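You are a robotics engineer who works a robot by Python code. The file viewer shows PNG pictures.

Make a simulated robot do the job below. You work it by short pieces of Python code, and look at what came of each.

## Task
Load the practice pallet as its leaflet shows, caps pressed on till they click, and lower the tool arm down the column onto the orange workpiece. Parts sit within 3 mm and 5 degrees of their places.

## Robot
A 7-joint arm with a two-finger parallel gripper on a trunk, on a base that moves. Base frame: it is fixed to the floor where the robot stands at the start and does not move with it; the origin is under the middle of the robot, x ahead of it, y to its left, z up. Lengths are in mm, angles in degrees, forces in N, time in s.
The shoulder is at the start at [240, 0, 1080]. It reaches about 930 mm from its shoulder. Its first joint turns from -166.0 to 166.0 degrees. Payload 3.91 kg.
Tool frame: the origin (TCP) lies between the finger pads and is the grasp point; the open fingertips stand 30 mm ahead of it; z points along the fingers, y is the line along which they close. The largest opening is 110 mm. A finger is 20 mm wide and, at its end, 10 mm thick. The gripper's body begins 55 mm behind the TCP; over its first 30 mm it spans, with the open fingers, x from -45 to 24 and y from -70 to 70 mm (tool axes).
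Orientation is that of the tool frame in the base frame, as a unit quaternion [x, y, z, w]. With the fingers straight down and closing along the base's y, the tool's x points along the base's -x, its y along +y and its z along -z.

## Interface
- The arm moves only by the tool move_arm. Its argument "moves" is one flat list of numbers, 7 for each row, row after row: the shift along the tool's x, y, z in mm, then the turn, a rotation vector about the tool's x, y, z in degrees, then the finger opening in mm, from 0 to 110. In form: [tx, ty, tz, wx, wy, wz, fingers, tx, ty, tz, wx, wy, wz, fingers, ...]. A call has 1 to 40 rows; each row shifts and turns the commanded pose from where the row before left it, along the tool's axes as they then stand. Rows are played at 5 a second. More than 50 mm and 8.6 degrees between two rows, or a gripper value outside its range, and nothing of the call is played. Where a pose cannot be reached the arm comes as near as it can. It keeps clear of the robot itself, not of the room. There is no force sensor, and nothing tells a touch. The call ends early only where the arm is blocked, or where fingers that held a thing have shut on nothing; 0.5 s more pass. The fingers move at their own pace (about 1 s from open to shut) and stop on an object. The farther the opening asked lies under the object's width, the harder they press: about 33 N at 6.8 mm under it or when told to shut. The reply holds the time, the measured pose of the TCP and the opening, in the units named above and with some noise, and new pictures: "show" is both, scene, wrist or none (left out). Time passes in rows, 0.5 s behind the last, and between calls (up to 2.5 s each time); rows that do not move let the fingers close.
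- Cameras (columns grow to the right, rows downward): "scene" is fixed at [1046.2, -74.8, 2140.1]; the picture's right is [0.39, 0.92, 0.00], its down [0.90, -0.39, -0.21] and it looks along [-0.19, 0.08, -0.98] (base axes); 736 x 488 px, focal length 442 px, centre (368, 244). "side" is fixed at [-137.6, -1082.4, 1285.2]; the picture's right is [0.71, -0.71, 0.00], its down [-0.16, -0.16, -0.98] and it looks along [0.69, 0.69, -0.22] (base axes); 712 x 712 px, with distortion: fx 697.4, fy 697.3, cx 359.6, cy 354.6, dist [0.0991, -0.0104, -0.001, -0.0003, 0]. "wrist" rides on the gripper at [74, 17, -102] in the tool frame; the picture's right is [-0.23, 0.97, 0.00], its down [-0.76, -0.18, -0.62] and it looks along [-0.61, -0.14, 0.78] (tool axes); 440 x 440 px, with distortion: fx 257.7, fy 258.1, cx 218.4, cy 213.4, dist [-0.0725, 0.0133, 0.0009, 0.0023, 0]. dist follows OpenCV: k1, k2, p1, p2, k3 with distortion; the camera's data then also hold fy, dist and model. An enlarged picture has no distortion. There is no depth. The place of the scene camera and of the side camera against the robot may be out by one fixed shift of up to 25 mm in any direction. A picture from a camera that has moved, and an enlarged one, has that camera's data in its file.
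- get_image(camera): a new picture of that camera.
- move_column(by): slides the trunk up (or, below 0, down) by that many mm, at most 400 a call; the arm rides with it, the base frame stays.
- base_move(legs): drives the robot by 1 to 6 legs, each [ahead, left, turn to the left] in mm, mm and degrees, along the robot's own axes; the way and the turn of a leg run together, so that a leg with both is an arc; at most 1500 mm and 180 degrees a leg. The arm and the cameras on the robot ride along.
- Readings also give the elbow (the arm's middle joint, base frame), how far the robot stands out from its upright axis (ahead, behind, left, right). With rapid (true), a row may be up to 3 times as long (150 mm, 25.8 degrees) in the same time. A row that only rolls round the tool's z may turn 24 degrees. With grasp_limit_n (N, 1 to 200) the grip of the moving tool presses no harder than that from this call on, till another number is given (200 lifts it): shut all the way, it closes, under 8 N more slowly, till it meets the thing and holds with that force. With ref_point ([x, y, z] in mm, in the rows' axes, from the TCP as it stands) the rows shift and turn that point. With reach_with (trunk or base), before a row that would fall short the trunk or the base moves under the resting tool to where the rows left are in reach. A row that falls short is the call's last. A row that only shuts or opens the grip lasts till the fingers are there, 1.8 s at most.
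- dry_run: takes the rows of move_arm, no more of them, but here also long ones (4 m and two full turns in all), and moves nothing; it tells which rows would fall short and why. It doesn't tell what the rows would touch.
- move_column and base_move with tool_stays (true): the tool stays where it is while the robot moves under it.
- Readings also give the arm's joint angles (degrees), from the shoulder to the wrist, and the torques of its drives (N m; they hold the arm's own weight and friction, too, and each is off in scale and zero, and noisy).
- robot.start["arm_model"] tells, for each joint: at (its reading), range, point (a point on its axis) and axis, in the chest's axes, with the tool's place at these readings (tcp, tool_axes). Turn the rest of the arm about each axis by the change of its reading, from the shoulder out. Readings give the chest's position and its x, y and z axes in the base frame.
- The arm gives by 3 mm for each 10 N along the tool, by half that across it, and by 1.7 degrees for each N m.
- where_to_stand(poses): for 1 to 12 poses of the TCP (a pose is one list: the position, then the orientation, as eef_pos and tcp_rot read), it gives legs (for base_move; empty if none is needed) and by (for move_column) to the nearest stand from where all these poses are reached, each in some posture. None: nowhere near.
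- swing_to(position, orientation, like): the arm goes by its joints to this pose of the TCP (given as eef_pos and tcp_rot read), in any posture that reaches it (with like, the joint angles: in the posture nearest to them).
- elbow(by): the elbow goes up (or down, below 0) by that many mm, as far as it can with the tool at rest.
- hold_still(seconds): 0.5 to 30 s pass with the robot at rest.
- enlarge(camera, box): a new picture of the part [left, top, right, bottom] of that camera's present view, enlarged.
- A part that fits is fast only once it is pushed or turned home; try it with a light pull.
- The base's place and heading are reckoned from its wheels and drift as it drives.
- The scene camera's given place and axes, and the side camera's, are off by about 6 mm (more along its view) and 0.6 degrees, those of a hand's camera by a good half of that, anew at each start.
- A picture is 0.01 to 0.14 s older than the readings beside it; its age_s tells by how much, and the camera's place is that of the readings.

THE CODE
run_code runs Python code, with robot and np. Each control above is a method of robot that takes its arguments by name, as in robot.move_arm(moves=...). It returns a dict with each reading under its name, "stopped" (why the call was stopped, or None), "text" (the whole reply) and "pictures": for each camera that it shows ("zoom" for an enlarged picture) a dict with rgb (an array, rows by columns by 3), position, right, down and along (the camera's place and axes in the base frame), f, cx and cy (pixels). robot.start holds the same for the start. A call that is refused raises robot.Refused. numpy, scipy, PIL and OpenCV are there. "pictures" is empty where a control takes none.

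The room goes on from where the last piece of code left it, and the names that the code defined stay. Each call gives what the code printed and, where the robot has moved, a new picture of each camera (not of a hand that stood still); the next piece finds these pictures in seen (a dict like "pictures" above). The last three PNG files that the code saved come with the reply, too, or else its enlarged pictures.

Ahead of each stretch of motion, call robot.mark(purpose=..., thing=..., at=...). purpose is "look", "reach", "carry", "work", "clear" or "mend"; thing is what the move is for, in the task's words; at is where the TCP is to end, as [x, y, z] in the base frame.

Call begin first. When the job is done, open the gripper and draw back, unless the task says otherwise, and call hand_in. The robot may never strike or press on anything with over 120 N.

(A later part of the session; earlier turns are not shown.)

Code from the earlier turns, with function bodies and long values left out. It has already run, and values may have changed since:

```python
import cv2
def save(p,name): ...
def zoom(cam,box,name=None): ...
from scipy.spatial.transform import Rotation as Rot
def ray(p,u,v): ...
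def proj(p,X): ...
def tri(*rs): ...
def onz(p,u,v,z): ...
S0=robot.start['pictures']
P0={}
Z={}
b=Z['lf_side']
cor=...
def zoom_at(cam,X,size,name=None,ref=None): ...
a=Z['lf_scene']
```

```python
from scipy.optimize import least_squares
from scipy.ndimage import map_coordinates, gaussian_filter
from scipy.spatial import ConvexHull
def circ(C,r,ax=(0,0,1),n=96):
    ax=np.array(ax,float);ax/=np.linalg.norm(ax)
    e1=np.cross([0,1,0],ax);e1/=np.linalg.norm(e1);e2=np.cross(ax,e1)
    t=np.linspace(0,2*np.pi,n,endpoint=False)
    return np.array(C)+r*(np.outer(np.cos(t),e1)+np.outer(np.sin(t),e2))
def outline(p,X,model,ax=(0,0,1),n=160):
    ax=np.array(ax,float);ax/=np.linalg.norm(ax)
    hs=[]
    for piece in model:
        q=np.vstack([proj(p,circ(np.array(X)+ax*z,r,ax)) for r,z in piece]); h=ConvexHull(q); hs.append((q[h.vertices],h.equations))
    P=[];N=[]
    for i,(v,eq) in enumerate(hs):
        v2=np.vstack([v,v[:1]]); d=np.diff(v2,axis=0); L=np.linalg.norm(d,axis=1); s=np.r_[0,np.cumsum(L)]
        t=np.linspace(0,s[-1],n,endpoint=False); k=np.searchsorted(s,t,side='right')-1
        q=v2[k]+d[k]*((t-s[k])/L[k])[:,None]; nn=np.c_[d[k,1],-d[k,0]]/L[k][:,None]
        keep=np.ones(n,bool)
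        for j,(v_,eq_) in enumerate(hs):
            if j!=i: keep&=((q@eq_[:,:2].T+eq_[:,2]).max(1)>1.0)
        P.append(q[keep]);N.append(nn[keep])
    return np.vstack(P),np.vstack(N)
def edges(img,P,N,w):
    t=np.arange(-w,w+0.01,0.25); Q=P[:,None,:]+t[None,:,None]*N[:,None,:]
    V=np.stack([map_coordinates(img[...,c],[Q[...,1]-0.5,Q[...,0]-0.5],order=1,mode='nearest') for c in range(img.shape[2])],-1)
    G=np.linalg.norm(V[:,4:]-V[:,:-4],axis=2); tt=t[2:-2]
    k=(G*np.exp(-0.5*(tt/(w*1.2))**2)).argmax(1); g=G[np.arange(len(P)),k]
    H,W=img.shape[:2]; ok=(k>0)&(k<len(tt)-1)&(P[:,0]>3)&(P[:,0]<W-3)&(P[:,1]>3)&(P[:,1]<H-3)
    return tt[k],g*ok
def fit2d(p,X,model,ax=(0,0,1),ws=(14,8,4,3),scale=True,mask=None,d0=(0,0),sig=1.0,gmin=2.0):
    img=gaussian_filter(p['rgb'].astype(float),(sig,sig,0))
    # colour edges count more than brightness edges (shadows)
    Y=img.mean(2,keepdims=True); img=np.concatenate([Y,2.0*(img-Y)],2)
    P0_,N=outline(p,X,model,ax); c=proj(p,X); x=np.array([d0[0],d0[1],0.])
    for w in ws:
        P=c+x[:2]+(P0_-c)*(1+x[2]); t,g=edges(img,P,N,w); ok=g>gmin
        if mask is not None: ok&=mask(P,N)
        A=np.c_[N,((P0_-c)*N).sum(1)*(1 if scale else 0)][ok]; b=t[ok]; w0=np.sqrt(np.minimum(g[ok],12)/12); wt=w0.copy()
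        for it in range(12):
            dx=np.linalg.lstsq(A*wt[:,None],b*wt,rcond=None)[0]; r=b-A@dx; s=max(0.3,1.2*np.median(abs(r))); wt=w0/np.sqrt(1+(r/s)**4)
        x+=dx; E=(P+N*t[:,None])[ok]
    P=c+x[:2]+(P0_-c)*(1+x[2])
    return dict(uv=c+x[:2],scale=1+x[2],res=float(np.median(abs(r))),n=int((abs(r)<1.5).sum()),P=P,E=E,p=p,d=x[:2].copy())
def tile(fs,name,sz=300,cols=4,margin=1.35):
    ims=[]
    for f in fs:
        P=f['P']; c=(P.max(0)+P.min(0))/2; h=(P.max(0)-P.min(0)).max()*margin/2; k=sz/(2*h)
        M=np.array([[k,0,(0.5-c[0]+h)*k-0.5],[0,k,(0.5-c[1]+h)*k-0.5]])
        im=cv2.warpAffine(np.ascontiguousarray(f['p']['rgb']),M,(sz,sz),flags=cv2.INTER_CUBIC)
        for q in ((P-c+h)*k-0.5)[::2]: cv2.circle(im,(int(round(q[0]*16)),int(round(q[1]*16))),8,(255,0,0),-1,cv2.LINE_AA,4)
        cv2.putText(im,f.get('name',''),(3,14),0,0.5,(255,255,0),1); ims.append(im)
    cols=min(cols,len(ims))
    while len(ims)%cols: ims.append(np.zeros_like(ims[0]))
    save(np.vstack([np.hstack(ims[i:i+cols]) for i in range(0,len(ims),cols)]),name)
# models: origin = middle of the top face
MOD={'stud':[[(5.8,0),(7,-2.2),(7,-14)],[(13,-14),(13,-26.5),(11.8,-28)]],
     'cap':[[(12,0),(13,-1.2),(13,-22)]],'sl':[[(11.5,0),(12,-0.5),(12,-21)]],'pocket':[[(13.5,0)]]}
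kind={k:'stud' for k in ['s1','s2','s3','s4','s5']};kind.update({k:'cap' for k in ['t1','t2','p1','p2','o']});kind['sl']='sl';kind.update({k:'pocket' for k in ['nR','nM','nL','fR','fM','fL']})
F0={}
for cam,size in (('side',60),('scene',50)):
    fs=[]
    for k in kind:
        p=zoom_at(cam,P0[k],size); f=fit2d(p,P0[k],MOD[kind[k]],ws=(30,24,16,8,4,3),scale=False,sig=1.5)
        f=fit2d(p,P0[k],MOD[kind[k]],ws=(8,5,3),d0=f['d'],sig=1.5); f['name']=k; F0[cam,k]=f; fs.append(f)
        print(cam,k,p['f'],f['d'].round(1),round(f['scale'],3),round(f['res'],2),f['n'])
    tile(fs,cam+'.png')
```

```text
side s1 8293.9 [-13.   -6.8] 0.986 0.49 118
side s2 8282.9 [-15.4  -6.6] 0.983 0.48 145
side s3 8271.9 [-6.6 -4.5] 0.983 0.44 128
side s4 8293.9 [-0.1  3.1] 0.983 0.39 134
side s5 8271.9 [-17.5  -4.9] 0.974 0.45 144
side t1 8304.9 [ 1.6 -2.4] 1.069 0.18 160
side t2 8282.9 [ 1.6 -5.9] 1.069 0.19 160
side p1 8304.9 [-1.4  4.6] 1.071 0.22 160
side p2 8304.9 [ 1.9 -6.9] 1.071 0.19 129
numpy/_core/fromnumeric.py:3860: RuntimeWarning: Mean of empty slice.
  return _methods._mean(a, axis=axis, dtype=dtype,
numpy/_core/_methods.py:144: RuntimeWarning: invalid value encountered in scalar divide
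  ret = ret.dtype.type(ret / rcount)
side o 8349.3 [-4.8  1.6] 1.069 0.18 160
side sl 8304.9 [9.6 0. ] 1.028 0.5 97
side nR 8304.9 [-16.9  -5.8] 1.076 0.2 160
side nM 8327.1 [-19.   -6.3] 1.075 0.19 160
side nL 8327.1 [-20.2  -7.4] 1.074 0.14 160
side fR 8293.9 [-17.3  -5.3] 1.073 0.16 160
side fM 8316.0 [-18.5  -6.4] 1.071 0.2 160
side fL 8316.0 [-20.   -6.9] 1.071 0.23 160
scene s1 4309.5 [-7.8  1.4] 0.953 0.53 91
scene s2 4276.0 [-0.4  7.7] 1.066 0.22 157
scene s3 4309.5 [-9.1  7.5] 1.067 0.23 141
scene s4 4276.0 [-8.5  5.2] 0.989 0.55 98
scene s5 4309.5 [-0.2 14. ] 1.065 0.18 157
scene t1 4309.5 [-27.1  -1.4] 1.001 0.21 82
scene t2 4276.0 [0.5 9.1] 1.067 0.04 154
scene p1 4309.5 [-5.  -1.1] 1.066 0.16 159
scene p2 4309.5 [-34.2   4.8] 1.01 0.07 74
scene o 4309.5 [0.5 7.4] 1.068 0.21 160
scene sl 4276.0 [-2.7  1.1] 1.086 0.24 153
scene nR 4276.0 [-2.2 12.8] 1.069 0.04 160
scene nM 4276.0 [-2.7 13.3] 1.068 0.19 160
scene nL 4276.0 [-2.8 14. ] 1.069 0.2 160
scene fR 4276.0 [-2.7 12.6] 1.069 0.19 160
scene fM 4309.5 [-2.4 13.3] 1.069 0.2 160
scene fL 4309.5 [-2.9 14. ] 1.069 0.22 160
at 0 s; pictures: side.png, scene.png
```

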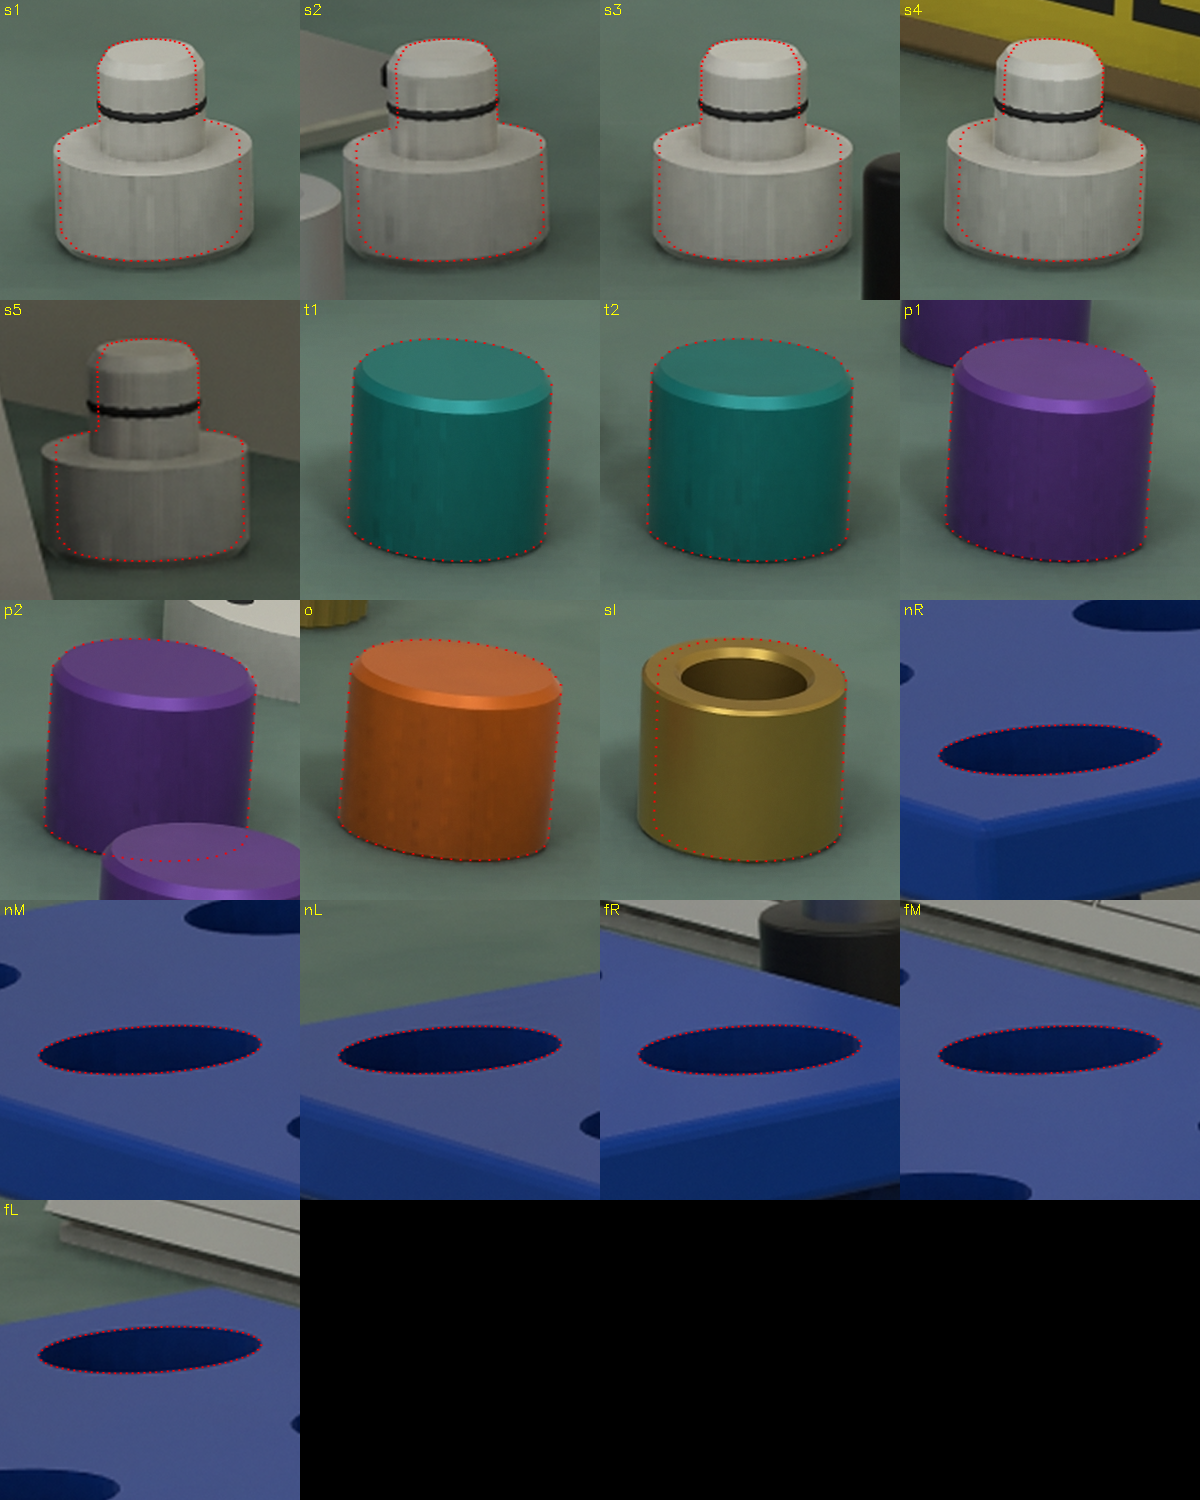

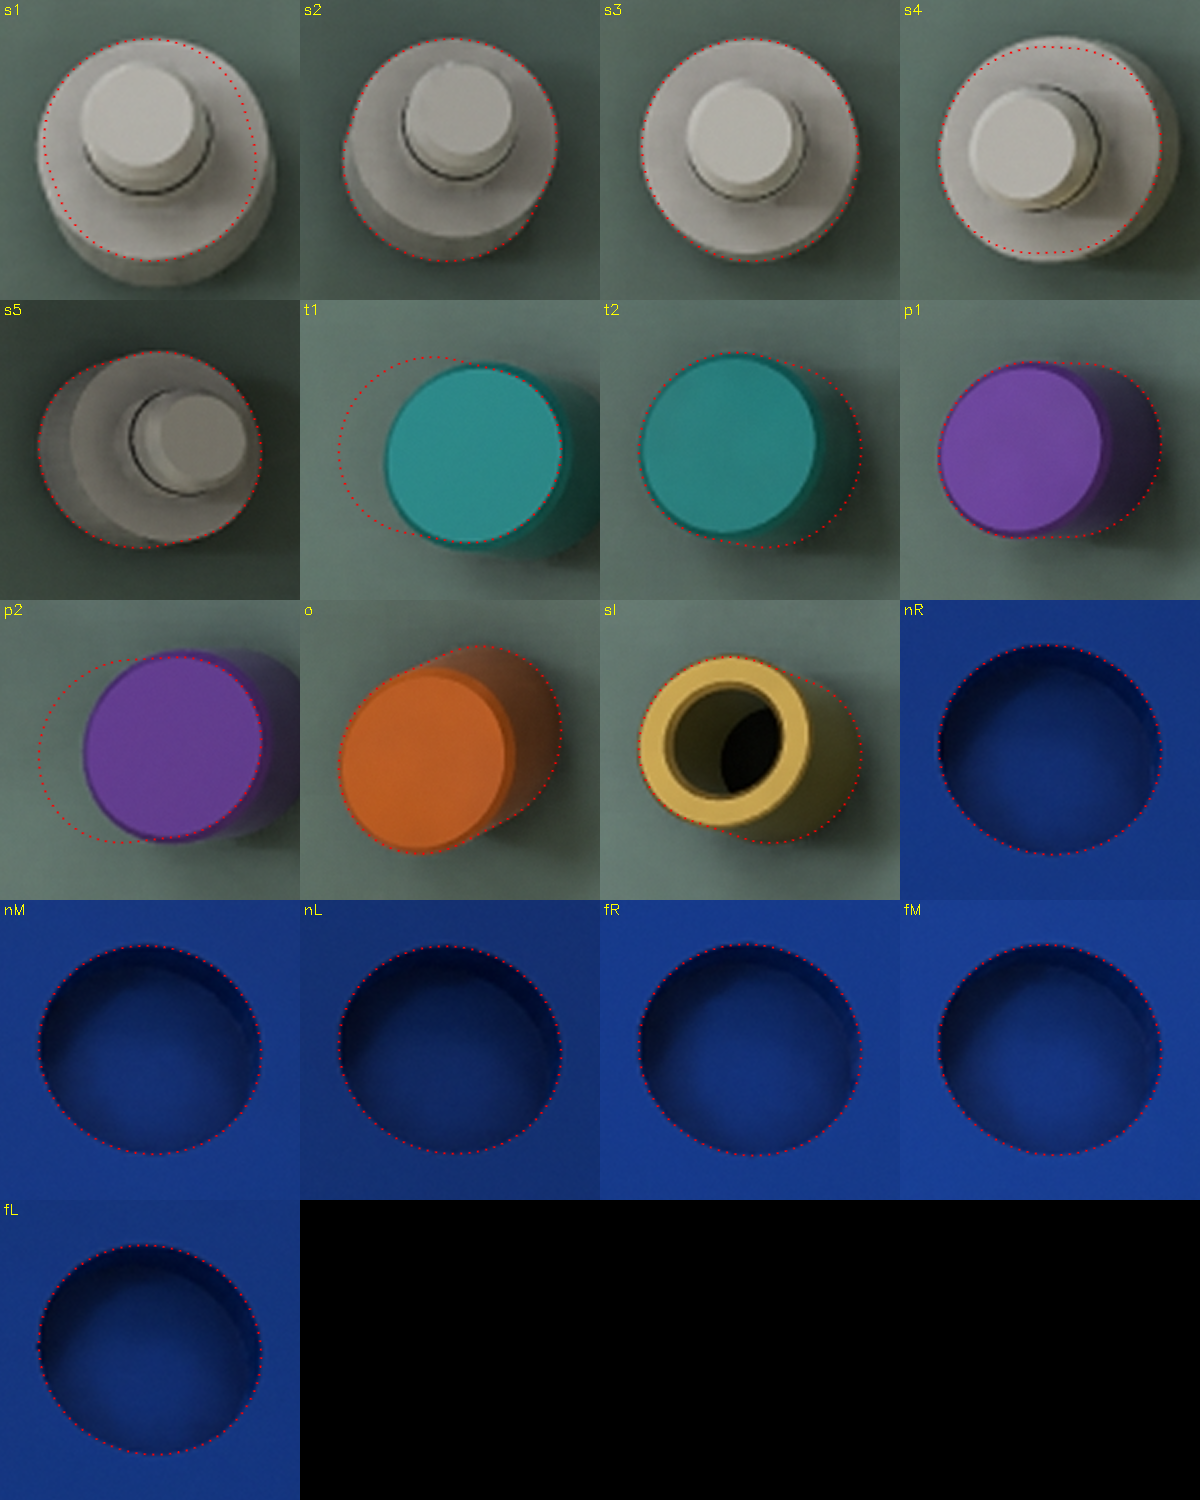

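```python
MOD={'stud':[[(6.2,0),(7.45,-2.4),(7.45,-14)],[(13.9,-14),(13.9,-26.3),(12.7,-28)]],
     'cap':[[(12.8,0),(13.9,-1.3),(13.9,-23.5)]],'sl':[[(12.5,0),(13,-0.5),(13,-21.3)]],'pocket':[[(14.45,0)]],
     'col':[[(6.4,0),(7.9,-2.5),(7.9,-25)]],'hub':[[(12.6,0),(13,-0.5),(13,-45)]],'knob':[[(9,0),(10.5,-1.5),(10.5,-20),(9,-21.5)]],'nip':[[(4.8,0),(5.4,-0.6),(5.4,-6)]]}
a=Z['pal_side']; b=zoom('scene',[300,160,480,320])
for k,(u,v) in {'hub':((616,498),(296.5,98.5)),'knob':((505,441),(328.5,62.5)),'nip':((407,458),(357,37))}.items():
    P0[k],e=tri(ray(a,*u),ray(b,*v)); print(k,P0[k].round(1),e)
kind.update(col='col',hub='hub',knob='knob',nip='nip')
def coarse(p,X,model,ax=(0,0,1),R=30,mask=None,sig=1.5,step=2):
    img=gaussian_filter(p['rgb'].astype(float),(sig,sig,0)); Y=img.mean(2,keepdims=True); img=np.concatenate([Y,2.0*(img-Y)],2)
    gy,gx=np.gradient(img,axis=(0,1)); P,N=outline(p,X,model,ax,n=80)
    if mask is not None: m=mask(P,N);P=P[m];N=N[m]
    ds=np.array([(i,j) for i in np.arange(-R,R+1,step) for j in np.arange(-R,R+1,step)])
    Q=(P[None]+ds[:,None]).astype(int); H,W=img.shape[:2]; u=Q[...,0].clip(0,W-1);v=Q[...,1].clip(0,H-1)
    gn=np.linalg.norm(gx[v,u]*N[None,:,0,None]+gy[v,u]*N[None,:,1,None],axis=2); gt=np.linalg.norm(gx[v,u]*N[None,:,1,None]-gy[v,u]*N[None,:,0,None],axis=2)
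    return ds[np.clip(gn-2*gt,0,5).sum(1).argmax()]
nobottom=lambda P,N: N[:,1]<0.4
def meas(cam,k,X,size,ref=None,model=None,ax=(0,0,1),mask=None,R=30,scale=True,fix=None):
    model=model or MOD[kind[k]]
    zc=np.mean([z for pc in model for r,z in pc])
    p=zoom_at(cam,np.array(X)+np.array(ax)*zc,size,ref=ref)
    if fix is not None: p=fix(p)
    d=coarse(p,X,model,ax,R=R,mask=mask); f=fit2d(p,X,model,ax,ws=(6,4,3),d0=d,sig=1.3,mask=mask,scale=scale); f['name']=k
    return f
for cam,size in (('side',60),('scene',50)):
    fs=[]
    for k in kind:
        f=meas(cam,k,P0[k],size,mask=(nobottom if k in('col','nip') else None)); F0[cam,k]=f
        if kind[k]!='pocket': fs.append(f)
        print(cam,k,f['d'].round(1),round(f['scale'],3),round(f['res'],2),f['n'])
    tile(fs,cam+'.png',sz=240,cols=5)
```

```text
hub [658.7  87.3 908.6] [2.2201732262435905, 2.2201732262433143]
knob [642.  127.8 924.4] [2.9273742915272116, 2.9273742915271415]
nip [625.5 165.1 914.3] [3.065673940207373, 3.065673940207386]
side s1 [-9.5 -6. ] 1.009 0.43 183
side s2 [-16.7  -6.2] 0.972 0.49 159
side s3 [-5.5 -3.9] 0.973 0.59 168
side s4 [-4.2  3.5] 1.008 0.32 193
side s5 [-19.8  -4.1] 1.006 0.32 213
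side t1 [ 1.6 -2.6] 1.002 0.18 160
side t2 [ 1.7 -6. ] 1.001 0.21 160
side p1 [-2.   3.7] 1.001 0.24 160
side p2 [ 1.8 -7. ] 1.002 0.21 128
side o [-4.8  1.7] 1.0 0.23 160
side sl [4.1 0.5] 1.0 0.35 117
side nR [-16.9  -5.8] 1.005 0.21 160
side nM [-19.   -6.4] 1.004 0.23 160
side nL [-20.4  -7.4] 1.003 0.23 160
side fR [-17.3  -5.3] 1.003 0.23 160
side fM [-18.5  -6.4] 1.001 0.24 160
side fL [-20.   -6.9] 1.0 0.23 160
side col [-20.5  -6.4] 1.013 0.24 125
side hub [-18.1  30. ] 0.983 0.44 88
side knob [-15.4  -2.7] 1.04 0.32 151
side nip [-16.   -3.7] 1.024 0.24 106
scene s1 [-5.5  5.5] 1.006 0.05 160
scene s2 [-0.4  8.6] 1.005 0.23 160
scene s3 [-8.9  8.2] 1.005 0.22 140
scene s4 [-4.   4.6] 1.005 0.22 155
scene s5 [-1.9 14.4] 1.005 0.01 158
scene t1 [-1.1  4.2] 0.997 0.19 157
scene t2 [0.5 9.2] 1.0 0.05 154
scene p1 [-5.1 -1.1] 0.999 0.22 157
scene p2 [-8.6  2.6] 1.001 0.22 157
scene o [0.5 7.3] 0.999 0.03 160
scene sl [-1.9  1.3] 1.015 0.22 153
scene nR [-2.2 12.8] 0.999 0.02 160
scene nM [-2.7 13.2] 0.998 0.01 160
scene nL [-2.8 14. ] 0.998 0.12 160
scene fR [-2.7 12.6] 0.999 0.24 160
scene fM [-2.3 13.4] 0.999 0.18 160
scene fL [-2.9 13.9] 0.999 0.13 160
scene col [-2.3 15.8] 1.02 0.38 77
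scene hub [-1.1 10.8] 1.074 0.15 156
scene knob [-2.1  8.8] 1.025 0.03 160
scene nip [-1.5 10.7] 1.117 0.26 90
at 0 s; pictures: side.png, scene.png
```

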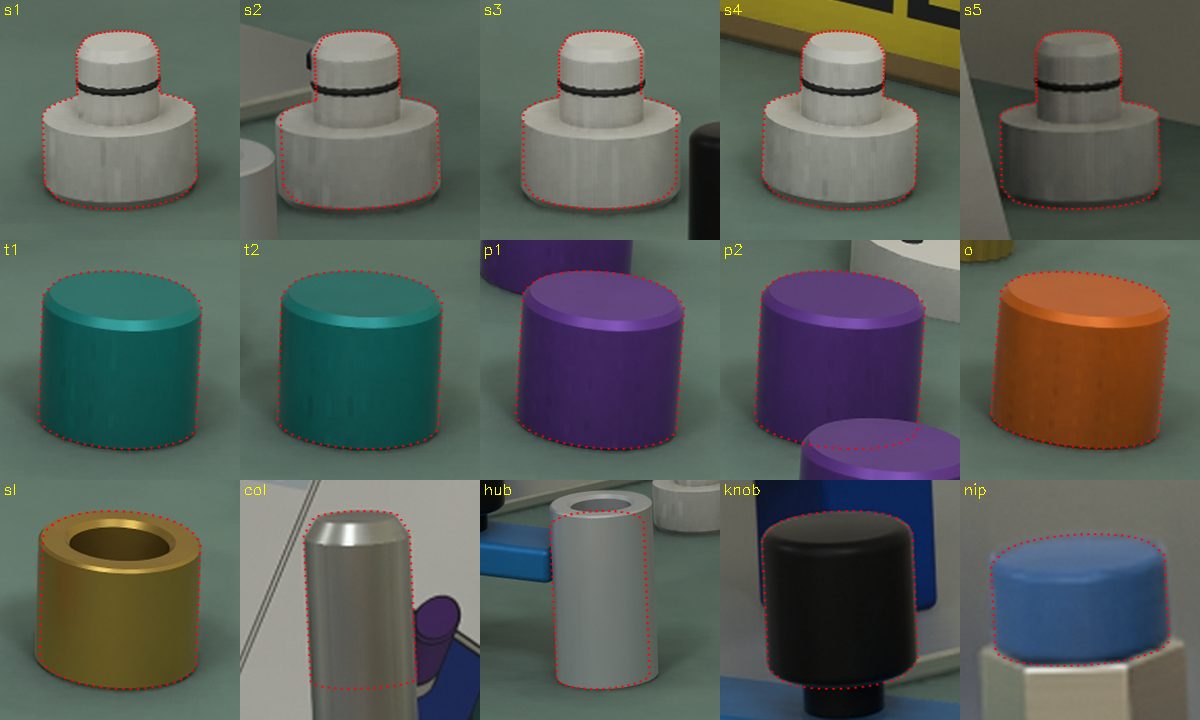

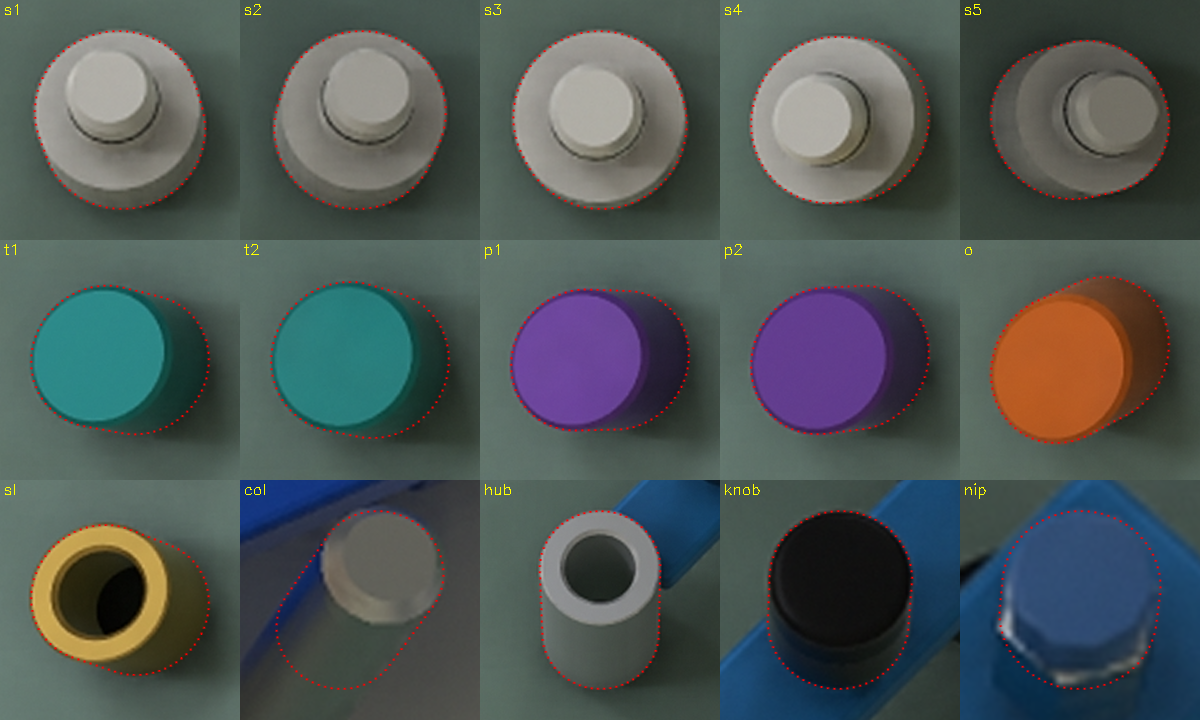

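```python
MOD.update({'stud':[[(6.2,0),(7.5,-2.4),(7.5,-14)],[(14,-14),(14,-26.5),(12.7,-28)]],'sl':[[(12.7,0),(13.2,-0.5),(13.2,-21.3)]],'col':[[(6.4,0),(8,-2.8),(8,-25)]],'hub':[[(13.5,0),(14,-0.5),(14,-49.7)]],'knob':[[(9.2,0),(10.8,-1.6),(10.8,-21),(9.2,-22.5)]],'nip':[[(4.9,0),(5.5,-0.6),(5.5,-6)]]})
for cam,size in (('side',60),('scene',50)):
    for k in kind:
        f=meas(cam,k,P0[k],size,mask=(nobottom if k in('col','nip') or (cam=='side' and kind[k]=='stud') else None),scale=False); F0[cam,k]=f
        if f['res']>0.35: print(cam,k,f['d'].round(1),round(f['res'],2),f['n'])
def pose(r): return np.array(r['eef_pos'],float),Rot.from_quat(r['tcp_rot']).as_matrix()
T,Rm=pose(robot.start); print(robot.start['tcp_rot'],robot.start['eef_pos'])
def fingerbox(sg,op):
    return np.array([[x,sg*(op/2+y),z] for z in (30,5) for x,y in ((-10,0),(10,0),(10,10),(-10,10))],float)
ims=[];FZ={}
for cam,size in (('side',70),('scene',50),('wrist',110)):
    row=[]
    for sg in (1,-1):
        B=T+fingerbox(sg,110)@Rm.T; p=zoom_at(cam,B[:4].mean(0),size); FZ[cam,sg]=p; im=p['rgb'].copy(); q=proj(p,B)
        for i in range(4):
            for a_,b_ in ((i,(i+1)%4),(i,i+4)): cv2.line(im,tuple(q[a_].astype(int)),tuple(q[b_].astype(int)),(255,0,0),1)
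            cv2.putText(im,str(i),tuple(q[i].astype(int)),0,0.5,(255,255,0))
        print(cam,sg,q[:4].round(0).tolist())
        row.append(im)
    save(np.hstack(row),cam+'.png')
```

```text
side sl [2.2 0.2] 0.58 140
side knob [-16.1  -3.1] 0.38 135
scene col [-2.2 15.2] 0.5 78
scene nip [-2.9  7.2] 0.65 87
[0.0, 1.0, 0.0, 0.0] [410.2, -251.0, 1186.5]
side 1 [[435.0, 349.0], [313.0, 362.0], [275.0, 355.0], [397.0, 343.0]]
side -1 [[397.0, 343.0], [272.0, 358.0], [317.0, 365.0], [442.0, 351.0]]
scene 1 [[359.0, 284.0], [333.0, 216.0], [371.0, 202.0], [397.0, 269.0]]
scene -1 [[400.0, 269.0], [376.0, 201.0], [337.0, 215.0], [362.0, 284.0]]
wrist 1 [[179.0, 290.0], [179.0, 168.0], [253.0, 152.0], [247.0, 277.0]]
wrist -1 [[279.0, 263.0], [225.0, 163.0], [167.0, 175.0], [224.0, 274.0]]
at 0 s; pictures: side.png, scene.png, wrist.png
```

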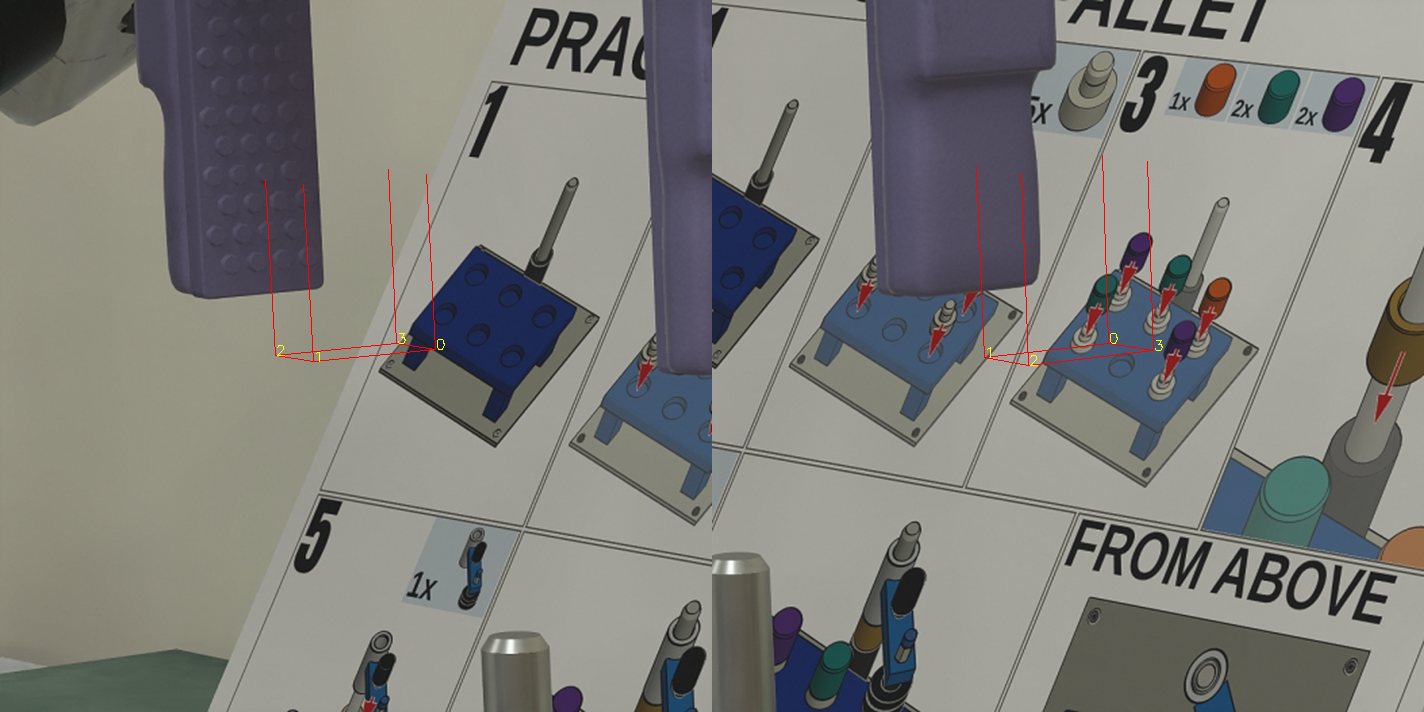

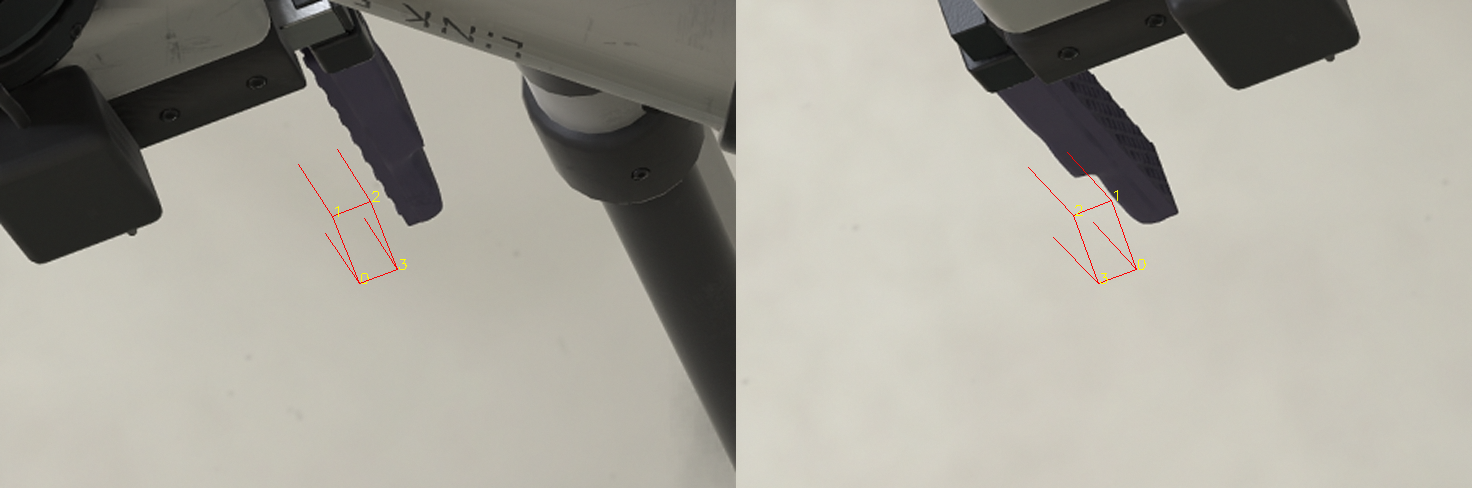

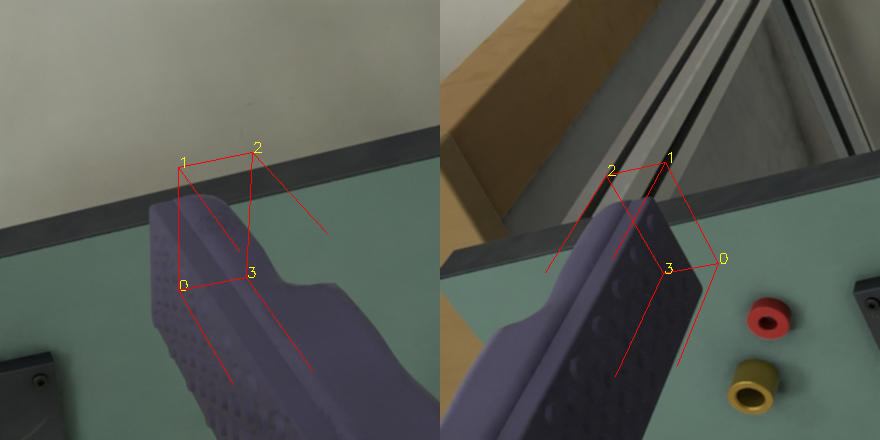

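```python
Rv=lambda w: Rot.from_rotvec(np.radians(w)).as_matrix()
def camR(p):
    M=np.c_[p['right'],p['down'],p['along']]; U,_,Vt=np.linalg.svd(M); return U@Vt
print(Rm.T@camR(S0['wrist']), Rm.T@(S0['wrist']['position']-T))
WR=Rm.T@camR(S0['wrist']); WP=np.array([74.,17,-102])
HGT={'stud':28,'cap':23.5,'sl':21.3,'hub':49.7}
PAR={'shift':(np.zeros(3),15),'scene_p':(np.zeros(3),6),'scene_r':(np.zeros(3),.5),'side_p':(np.zeros(3),6),'side_r':(np.zeros(3),.5),'wrist_p':(np.zeros(3),3),'wrist_r':(np.zeros(3),.35),
     'zt':(np.array([850.]),50),'pal':(np.array([730,355,914.,1.6]),100),'pitch':(np.array([60.]),0.5),'colrel':(np.array([60,0,90.]),np.array([1,0.05,3])),'fing':(np.zeros(3),np.array([0.4,0.7,0.5])),'fscale':(np.zeros(3),0.003)}
for k in kind:
    if kind[k] in HGT: PAR[k]=(P0[k][:2].copy(),100)
    elif k in('knob','nip'): PAR[k]=(P0[k].copy(),100)
V={k:v[0].copy() for k,v in PAR.items()}
GR={'nR':(-1,-1),'nM':(-1,0),'nL':(-1,1),'fR':(0,-1),'fM':(0,0),'fL':(0,1)}
def LM(k,V_=None):
    v=V_ or V
    if k in GR or k=='col':
        d=v['colrel'] if k=='col' else np.array([GR[k][0],GR[k][1],0.])*v['pitch'][0]
        return v['pal'][:3]+Rv([0,0,v['pal'][3]])@d
    if len(v[k])==2: return np.r_[v[k],v['zt'][0]+HGT[kind[k]]]
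    return v[k]
STOPS=[]  # dict(T,R,op,stand)
SB={0:np.zeros(3)}
def add_stop(T,R,op,stand,sp=0.4,sr=0.08):
    STOPS.append(dict(T=T,R=R,op=op,stand=stand)); i=len(STOPS)-1
    PAR['st%d'%i]=(np.zeros(6),np.array([sp]*3+[sr]*3)); V['st%d'%i]=np.zeros(6); return i
def standT(s,v):
    if s==0: return np.eye(3),np.zeros(3)
    d=v['stand%d'%s]; R=Rv([0,0,d[2]]); c=np.r_[SB[s][:2],0]; return R,c-R@c+np.r_[d[:2],0]
def toolw(i,v=None):
    v=v or V; s=STOPS[i]; d=v['st%d'%i]; R,t=standT(s['stand'],v)
    return R@(s['T']+d[:3])+t, R@Rv(d[3:])@s['R']
CR={c:camR(S0[c]) for c in('scene','side')}
def camw(cam,i=None,v=None):
    v=v or V
    if cam=='wrist':
        T,R=toolw(i,v); return T+R@(WP+v['wrist_p']),R@Rv(v['wrist_r'])@WR
    return S0[cam]['position']+v['shift']+v[cam+'_p'],Rv(v[cam+'_r'])@CR[cam]
CI={'scene':0,'side':1,'wrist':2}
def fixp(p,cam,i=None):
    o,R=camw(cam,i); q=dict(p); s=1+V['fscale'][CI[cam]]; q.update(position=o,right=R[:,0],down=R[:,1],along=R[:,2],f0=p.get('f0',p['f'])); q['f']=q['f0']*s
    return q
OBS=[] # cam, stop, what, normalised xy, sigma (rad)
def nrm(p,uv): return (np.array(uv,float)-[p['cx'],p['cy']])/p.get('f0',p['f'])
def point(what,i,v):
    if isinstance(what,str): return LM(what,v)
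    T,R=toolw(i,v)
    if what[0]=='f':
        _,sg,xs=what; f=v['fing']; return T+R@np.array([xs*(10+f[0]),sg*(STOPS[i]['op']/2+f[1]),30+f[2]])
    return T+R@v[what[1]]
def solve(show=True,free=None):
    keys=[k for k in PAR if free is None or k in free]; sz=np.cumsum([0]+[len(V[k]) for k in keys])
    def un(x): v=dict(V); v.update({k:x[sz[j]:sz[j+1]] for j,k in enumerate(keys)}); return v
    def fun(x):
        v=un(x); r=[]; cc={}; pc={}
        for cam,i,what,xy,sg in OBS:
            ck=(cam,i if cam=='wrist' else None)
            if ck not in cc: cc[ck]=camw(cam,i,v)
            pk=what if isinstance(what,str) else (what,i)
            if pk not in pc: pc[pk]=point(what,i,v)
            o,R=cc[ck]; c=R.T@(pc[pk]-o); r.append((c[:2]/c[2]*(1+v['fscale'][CI[cam]])-xy)/sg)
        for k in keys: r.append((v[k]-PAR[k][0])/PAR[k][1])
        return np.concatenate(r)
    x=np.concatenate([V[k] for k in keys]); n=2*len(OBS)
    for it in range(3):
        r=fun(x); J=np.array([(fun(x+1e-4*e)-r)/1e-4 for e in np.eye(len(x))]).T; w=np.ones(len(r))
        for j in range(6):
            dx=np.linalg.lstsq(J*w[:,None],-r*w,rcond=None)[0]; rr=r+J@dx; w[:n]=1/np.sqrt(1+(rr[:n]/3)**2)
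        x=x+dx
        if abs(dx).max()<1: break
    V.update({k:np.array(a) for k,a in un(x).items()}); r=fun(x); sd=np.sqrt(np.diag(np.linalg.inv(J.T@J)))
    global SD; SD={k:sd[sz[j]:sz[j+1]] for j,k in enumerate(keys)}
    print('rms',np.sqrt((r[:n]**2).mean()).round(2),[(o[:3],r[2*j:2*j+2].round(1).tolist()) for j,o in enumerate(OBS) if abs(r[2*j:2*j+2]).max()>3])
    if show:
        for k in (keys if show is True else show): print(k,V[k].round(3 if k=='fscale' else 2),'+-',SD[k].round(2))
add_stop(T,Rm,110.1,0)
for (cam,k),f in F0.items():
    OBS.append((cam,None,k,nrm(f['p'],f['uv']),(0.25 if f['res']<0.35 else 0.7)/1400))
for cam,sg,xs,uv,s in [('side',1,-1,(324,285),2),('side',1,1,(201,298),2),('side',-1,1,(166,291),4),('scene',1,-1,(409,226),1.5),('scene',-1,-1,(443,212),1.5),('wrist',1,1,(149,205),2),('wrist',1,-1,(152,322),3),('wrist',-1,1,(212,196),2),('wrist',-1,-1,(704-440,290),2)]:
    p=FZ[cam,sg]; OBS.append((cam,0,('f',sg,xs),nrm(p,uv),s/p['f']))
solve(show=False)
fs=[]
for k in ['sl','t1','hub']:
    f=meas('wrist',k,LM(k),74,ref=fixp(S0['wrist'],'wrist',0),fix=lambda p:fixp(p,'wrist',0),R=40); fs.append(f); print(k,f['d'],f['scale'],f['res'],f['n'])
    OBS.append(('wrist',0,k,nrm(f['p'],f['uv']),0.7/f['p']['f']))
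tile(fs,'a.png')
solve()
```

```text
[[-2.26745330e-01 -7.62135171e-01 -6.06412844e-01]
 [ 9.73953904e-01 -1.77054556e-01 -1.41652664e-01]
 [ 5.90320485e-04 -6.22737236e-01  7.82430819e-01]] [  75.2   17.3 -101.8]
rms 0.32 []
sl [-2.83937078  2.24746656] 0.9976799339452107 0.2071235649539574 160
t1 [-3.15317255  3.03614202] 0.9886197456671934 0.2685312799504621 160
hub [-1.55877732  2.1293857 ] 0.9921966781682132 0.14504357420081593 159
rms 0.32 []
shift [  5.58 -11.48  -6.49] +- [4.51 4.38 4.69]
scene_p [ 1.31 -4.3  -1.51] +- [4.9  4.88 4.73]
scene_r [0.07 0.11 0.18] +- [0.1  0.14 0.14]
side_p [-0.41  2.46  0.47] +- [4.89 4.94 4.57]
side_r [-0.18 -0.01 -0.27] +- [0.02 0.03 0.13]
wrist_p [ 5.67  4.14 -0.7 ] +- [0.59 0.4  0.95]
wrist_r [-0.24  0.27 -0.03] +- [0.09 0.1  0.12]
zt [850.93] +- [1.27]
pal [736.83 337.49 906.88   1.71] +- [1.94 2.49 1.21 0.15]
pitch [59.78] +- [0.25]
colrel [59.85 -0.   89.43] +- [0.38 0.05 0.49]
fing [-0.11  0.47  0.01] +- [0.14 0.26 0.49]
fscale [-0.     0.001  0.001] +- [0. 0. 0.]
s1 [665.91 -61.28] +- [1.22 1.09]
s2 [777.49 180.9 ] +- [1.84 1.95]
s3 [912.19 -93.41] +- [2.05 1.38]
s4 [ 940.71 -347.72] +- [2.1  1.42]
s5 [1139.32  416.16] +- [3.4  3.17]
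t1 [ 796.24 -456.37] +- [1.63 1.35]
t2 [ 852.19 -363.11] +- [1.78 1.27]
p1 [ 862.29 -524.27] +- [1.89 1.63]
p2 [ 923.78 -478.71] +- [2.08 1.63]
o [1072.66 -558.01] +- [2.65 2.09]
sl [ 694.06 -478.47] +- [1.33 1.27]
hub [665.49  70.27] +- [1.34 1.48]
knob [648.   110.61 916.8 ] +- [1.37 1.6  1.35]
nip [631.54 147.42 906.93] +- [1.4  1.79 1.23]
st0 [-0.01  0.01  0.   -0.    0.    0.02] +- [0.4  0.4  0.4  0.07 0.08 0.08]
at 0 s; pictures: a.png
```

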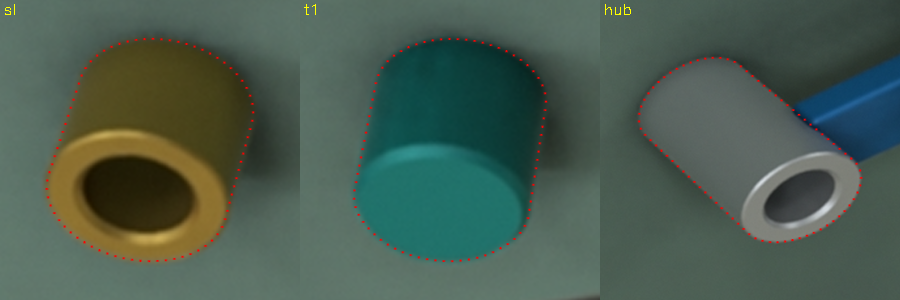

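```python
AM=robot.start['arm_model']
def fk(q,chest=np.array([140.,0,1080]),CA=np.eye(3)):
    R=np.eye(3);t=np.zeros(3);pts=[]
    for j in range(7):
        a=np.array(AM['axis'][j]);a/=np.linalg.norm(a);p=np.array(AM['point'][j]); pts.append(R@p+t)
        Rj=Rv(a*(q[j]-AM['at'][j])); t=t+R@(p-Rj@p); R=R@Rj
    pts.append(R@np.array(AM['tcp'])+t)
    return np.array(pts)@CA.T+chest, CA@R@np.array(AM['tool_axes']).T
for a4 in (2,10,20,30,45,147):
    q=list(AM['at']);q[3]=a4;P,_=fk(q);print(a4,np.linalg.norm(P[5]-P[1]).round(1))
RD=np.array([[-1,0,0],[0,1,0],[0,0,-1.]])
CMD={'T':T.copy(),'R':Rm.copy(),'op':110.}
from scipy.spatial.transform import Slerp
def plan(wps,R=None,op=None,blend=60,vmax=46,acc=16,vend=3,v0=4,rspan=(0,1),ospan=(0,0.7),start=None):
    """smooth list of (T,R,op) from the commanded pose through waypoints"""
    T0,R0,o0=start or (CMD['T'],CMD['R'],CMD['op']); R=R0 if R is None else R; op=o0 if op is None else op
    W=[np.array(T0,float)]+[np.array(w,float) for w in wps]; pts=[W[0]]
    bl=blend if hasattr(blend,'__len__') else [blend]*len(W)
    for i in range(1,len(W)-1):
        a=W[i-1]-W[i];b=W[i+1]-W[i];la=np.linalg.norm(a);lb=np.linalg.norm(b)
        ba,bb=bl[i-1] if hasattr(bl[i-1],'__len__') else (bl[i-1],bl[i-1])
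        A=W[i]+a/la*min(ba,la*(0.9 if i==1 else .5));B=W[i]+b/lb*min(bb,lb*(0.9 if i==len(W)-2 else .5))
        pts+=[(1-t)**2*A+2*t*(1-t)*W[i]+t*t*B for t in np.linspace(0,1,20)]
    pts=np.array(pts+[W[-1]]); s=np.r_[0,np.cumsum(np.linalg.norm(np.diff(pts,axis=0),axis=1))]; L=max(s[-1],1e-6)
    w=Rot.from_matrix(R@R0.T).as_rotvec(); ang=np.degrees(np.linalg.norm(w))
    if ang>1: vmax=min(vmax,8.0/(1.5*ang/(L*(rspan[1]-rspan[0]))))
    ss=np.linspace(0,L,800); v=np.minimum(vmax,np.minimum(np.sqrt(v0**2+2*acc*ss),np.sqrt(vend**2+2*acc*0.7*(L-ss))))
    tt=np.r_[0,np.cumsum(np.diff(ss)/((v[1:]+v[:-1])/2))]; n=max(1,int(np.ceil(tt[-1]))); si=np.interp(np.arange(1,n+1)*tt[-1]/n,tt,ss)
    out=[]
    for x in si:
        u=np.clip((x/L-rspan[0])/(rspan[1]-rspan[0]),0,1);u=u*u*(3-2*u); uo=np.clip((x/L-ospan[0])/(ospan[1]-ospan[0]),0,1)
        out.append((np.array([np.interp(x,s,pts[:,c]) for c in range(3)]),Rot.from_rotvec(w*u).as_matrix()@R0,o0+(op-o0)*uo if abs(op-o0)>40 else (op if uo>0 else o0)))
    return out
def rows(path):
    T0,R0=CMD['T'],CMD['R'];m=[]
    for T1,R1,o in path:
        m+=list(R0.T@(T1-T0))+list(np.degrees(Rot.from_matrix(R0.T@R1).as_rotvec()))+[o];T0,R0=T1,R1
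    return [float(round(x,4)) for x in m]
LOG=[];STAND=0
def report(r):
    global LAST; LAST=r
    T1,R1=pose(r); LOG.append((CMD['T'].copy(),CMD['R'].copy(),r))
    print('t',r['time'],'stopped',r['stopped'],'pos',T1,'err',(T1-CMD['T']).round(1),'rot err',np.degrees(Rot.from_matrix(R1@CMD['R'].T).as_rotvec()).round(2),'op',r['opening'])
    print('   q',r['joint angles'],'tau',r['joint torques'],'elbow',r['elbow'],'chest',r['chest position'])
def play(path,**kw):
    for i in range(0,len(path),40):
        part=path[i:i+40]; r=robot.move_arm(moves=rows(part),**kw)
        CMD.update(T=part[-1][0].copy(),R=part[-1][1].copy(),op=part[-1][2]); report(r)
        if r['stopped']: print(r['text']); raise RuntimeError('stopped')
    return r
def mark(purpose,thing,at): robot.mark(purpose=purpose,thing=thing,at=[float(round(x,1)) for x in at])
h=LM('s1')+[0,0,50]
path=plan([h+[0,0,70],h],op=40,blend=[(250,65)])
print(len(path)); r=robot.dry_run(moves=rows(path)); print(r)
```

```text
2 721.1
10 723.4
20 721.3
30 713.7
45 692.2
147 272.2
13
{'stopped': None, 'text': 'every row is in reach', 'every row is in reach': '', 'pictures': {}}
at 0 s; pictures: scene, wrist, side
```

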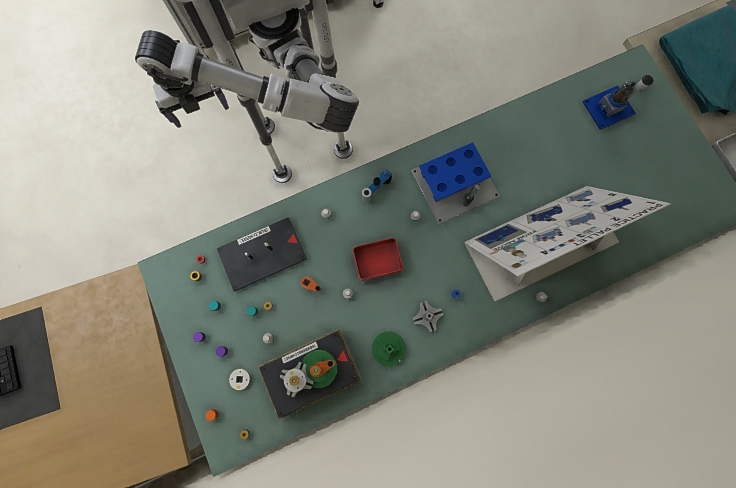

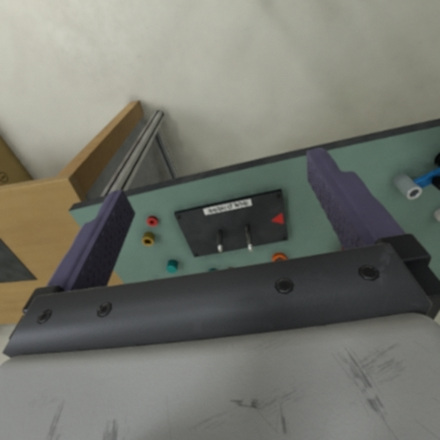

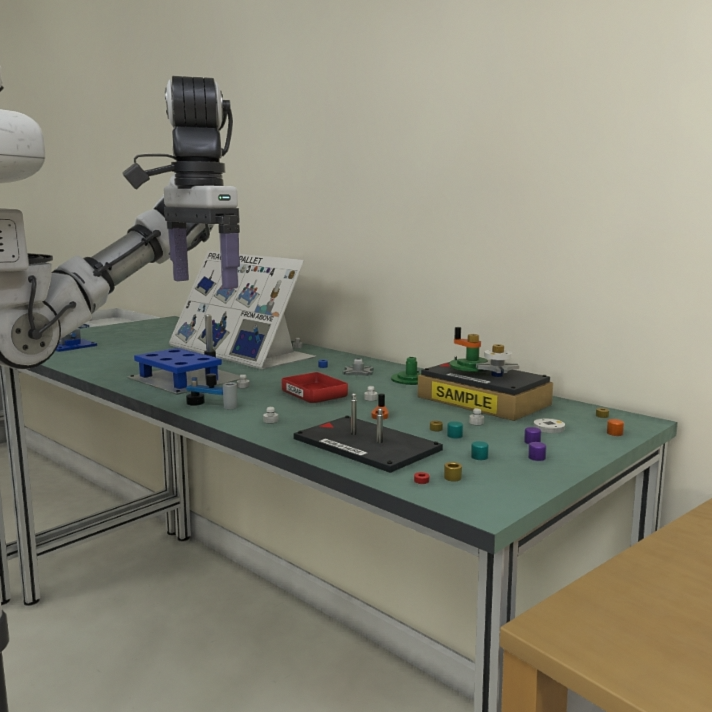

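```python
mark('reach','workpiece stud',LM('s1')+[0,0,18])
r=play(path,show='wrist')
p=r['pictures']['wrist']; T1,R1=pose(r); print(R1.T@(p['position']-T1), np.degrees(Rot.from_matrix(R1.T@camR(p)@WR.T).as_rotvec()), r['tcp_rot'])
print(r['text'])
```

```text
t 3.0 stopped None pos [666.1 -64.  929.4] err [ 0.2 -2.7  0.5] rot err [ 0.    0.   -0.34] op 41.1
   q [-50.7, 95.6, 85.0, 117.4, 82.6, 91.9, 113.1] tau [1.15, 15.14, -9.33, -0.97, 0.08, -0.08, -0.12] elbow [494.1, 255.0, 1118.3] chest [140.5, 1.0, 1079.7]
[  74.90305267   16.95089084 -102.1       ] [ 0.04260127  0.1194802  -0.23302484] [0.003, 1.0, 0.0, 0.0]
time: 3.0
eef_pos: [666.1, -64.0, 929.4]
tcp_rot: [0.003, 1.0, 0.0, 0.0]
opening: 41.1
joint angles: [-50.7, 95.6, 85.0, 117.4, 82.6, 91.9, 113.1]
joint torques: [1.15, 15.14, -9.33, -0.97, 0.08, -0.08, -0.12]
elbow: [494.1, 255.0, 1118.3]
joints allow a turn about the tool's z of: [60.0, -290.0]
trunk travel left (down, up): [-595.0, 87.0]
robot x, y, heading: [0.8, -1.6, -0.1]
stands out: [714.0, 340.0, 340.0, 340.0]
chest position: [140.5, 1.0, 1079.7]
chest axes: [[1.0, 0.0, 0.0], [0.0, 1.0, -0.0001], [0.0, 0.0001, 1.0]]
at 3 s; pictures: scene, wrist, side
```

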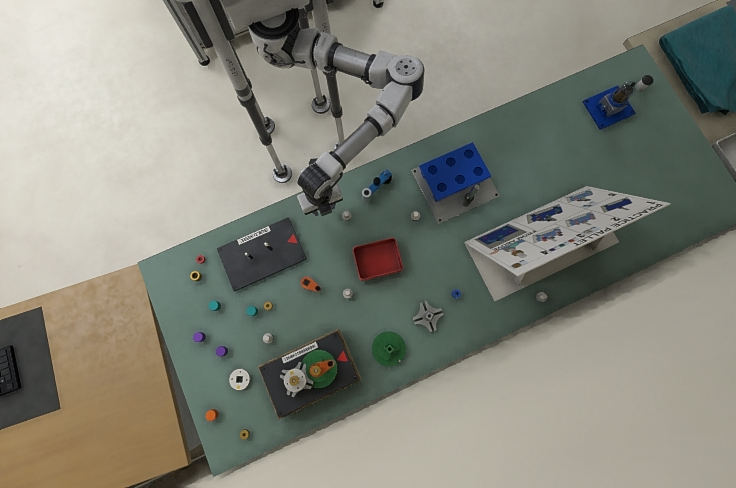

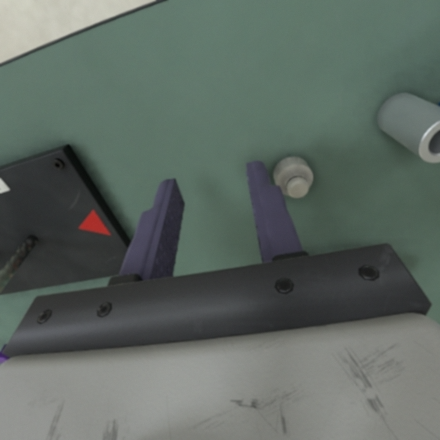

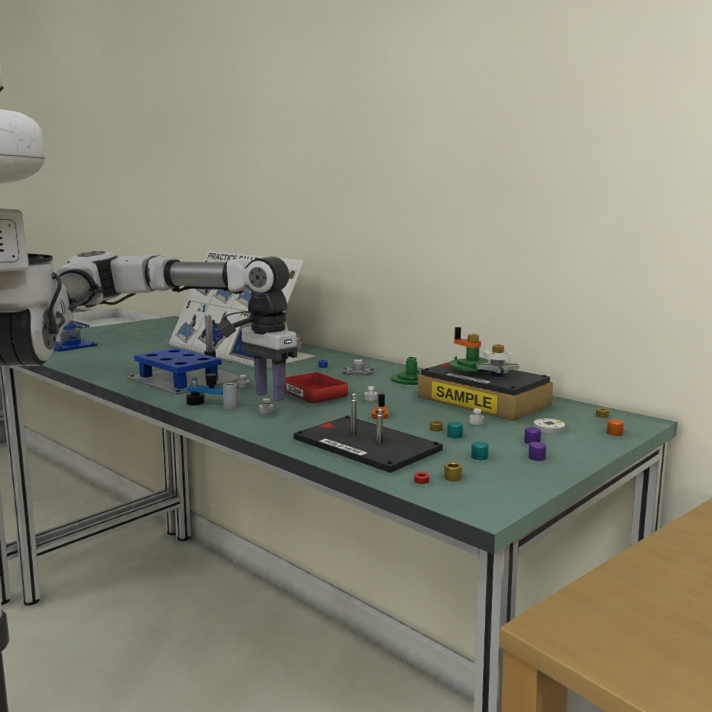

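```python
def newstop(r,sp=0.4,sr=0.1):
    T1,R1=pose(r)
    p=robot.get_image(camera='wrist')['pictures']['wrist']
    R2=camR(p)@WR.T; T2=p['position']-R2@WP0
    print('reading',T1,'from camera',T2.round(2),np.degrees(Rot.from_matrix(R2@CMD['R'].T).as_rotvec()).round(2))
    return T1,R1,T2,R2,p
WP0=Rm.T@(S0['wrist']['position']-T)
T1,R1,T2,R2,pw=newstop(LAST)
print(LAST['pictures']['wrist']['position'],seen['wrist']['position'],pw['position'])
print(LAST['pictures']['wrist']['right'],seen['wrist']['right'],pw['right'])
sc=fixp(S0['scene'],'scene');sd=fixp(S0['side'],'side')
X,e=tri(ray(sc,346.5,214),ray(sd,266,400));print(X,e)
zoom('side',[225,330,325,430],'a.png')
for cam in ('scene','side'):
    d=np.abs(cv2.GaussianBlur(seen[cam]['rgb'],(3,3),0).astype(int)-cv2.GaussianBlur(S0[cam]['rgb'],(3,3),0)).max(2)
    save(np.clip(d*4,0,255).astype(np.uint8),cam+'.png')
```

```text
reading [666.1 -64.  929.4] from camera [666.2  -64.3  929.69] [-0.03  0.09 -0.11]
[ 591.3  -46.6 1031.5] [ 591.3  -46.8 1031.5] [ 591.2  -46.8 1031.6]
[ 0.2286  0.9735 -0.0018] [ 0.2285  0.9736 -0.0016] [ 0.2286  0.9735 -0.0015]
[696.0375762   -7.65323114 876.75597717] [0.5688866600530201, 0.5688866600531091]
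at 3 s; pictures: a.png, scene.png, side.png
```

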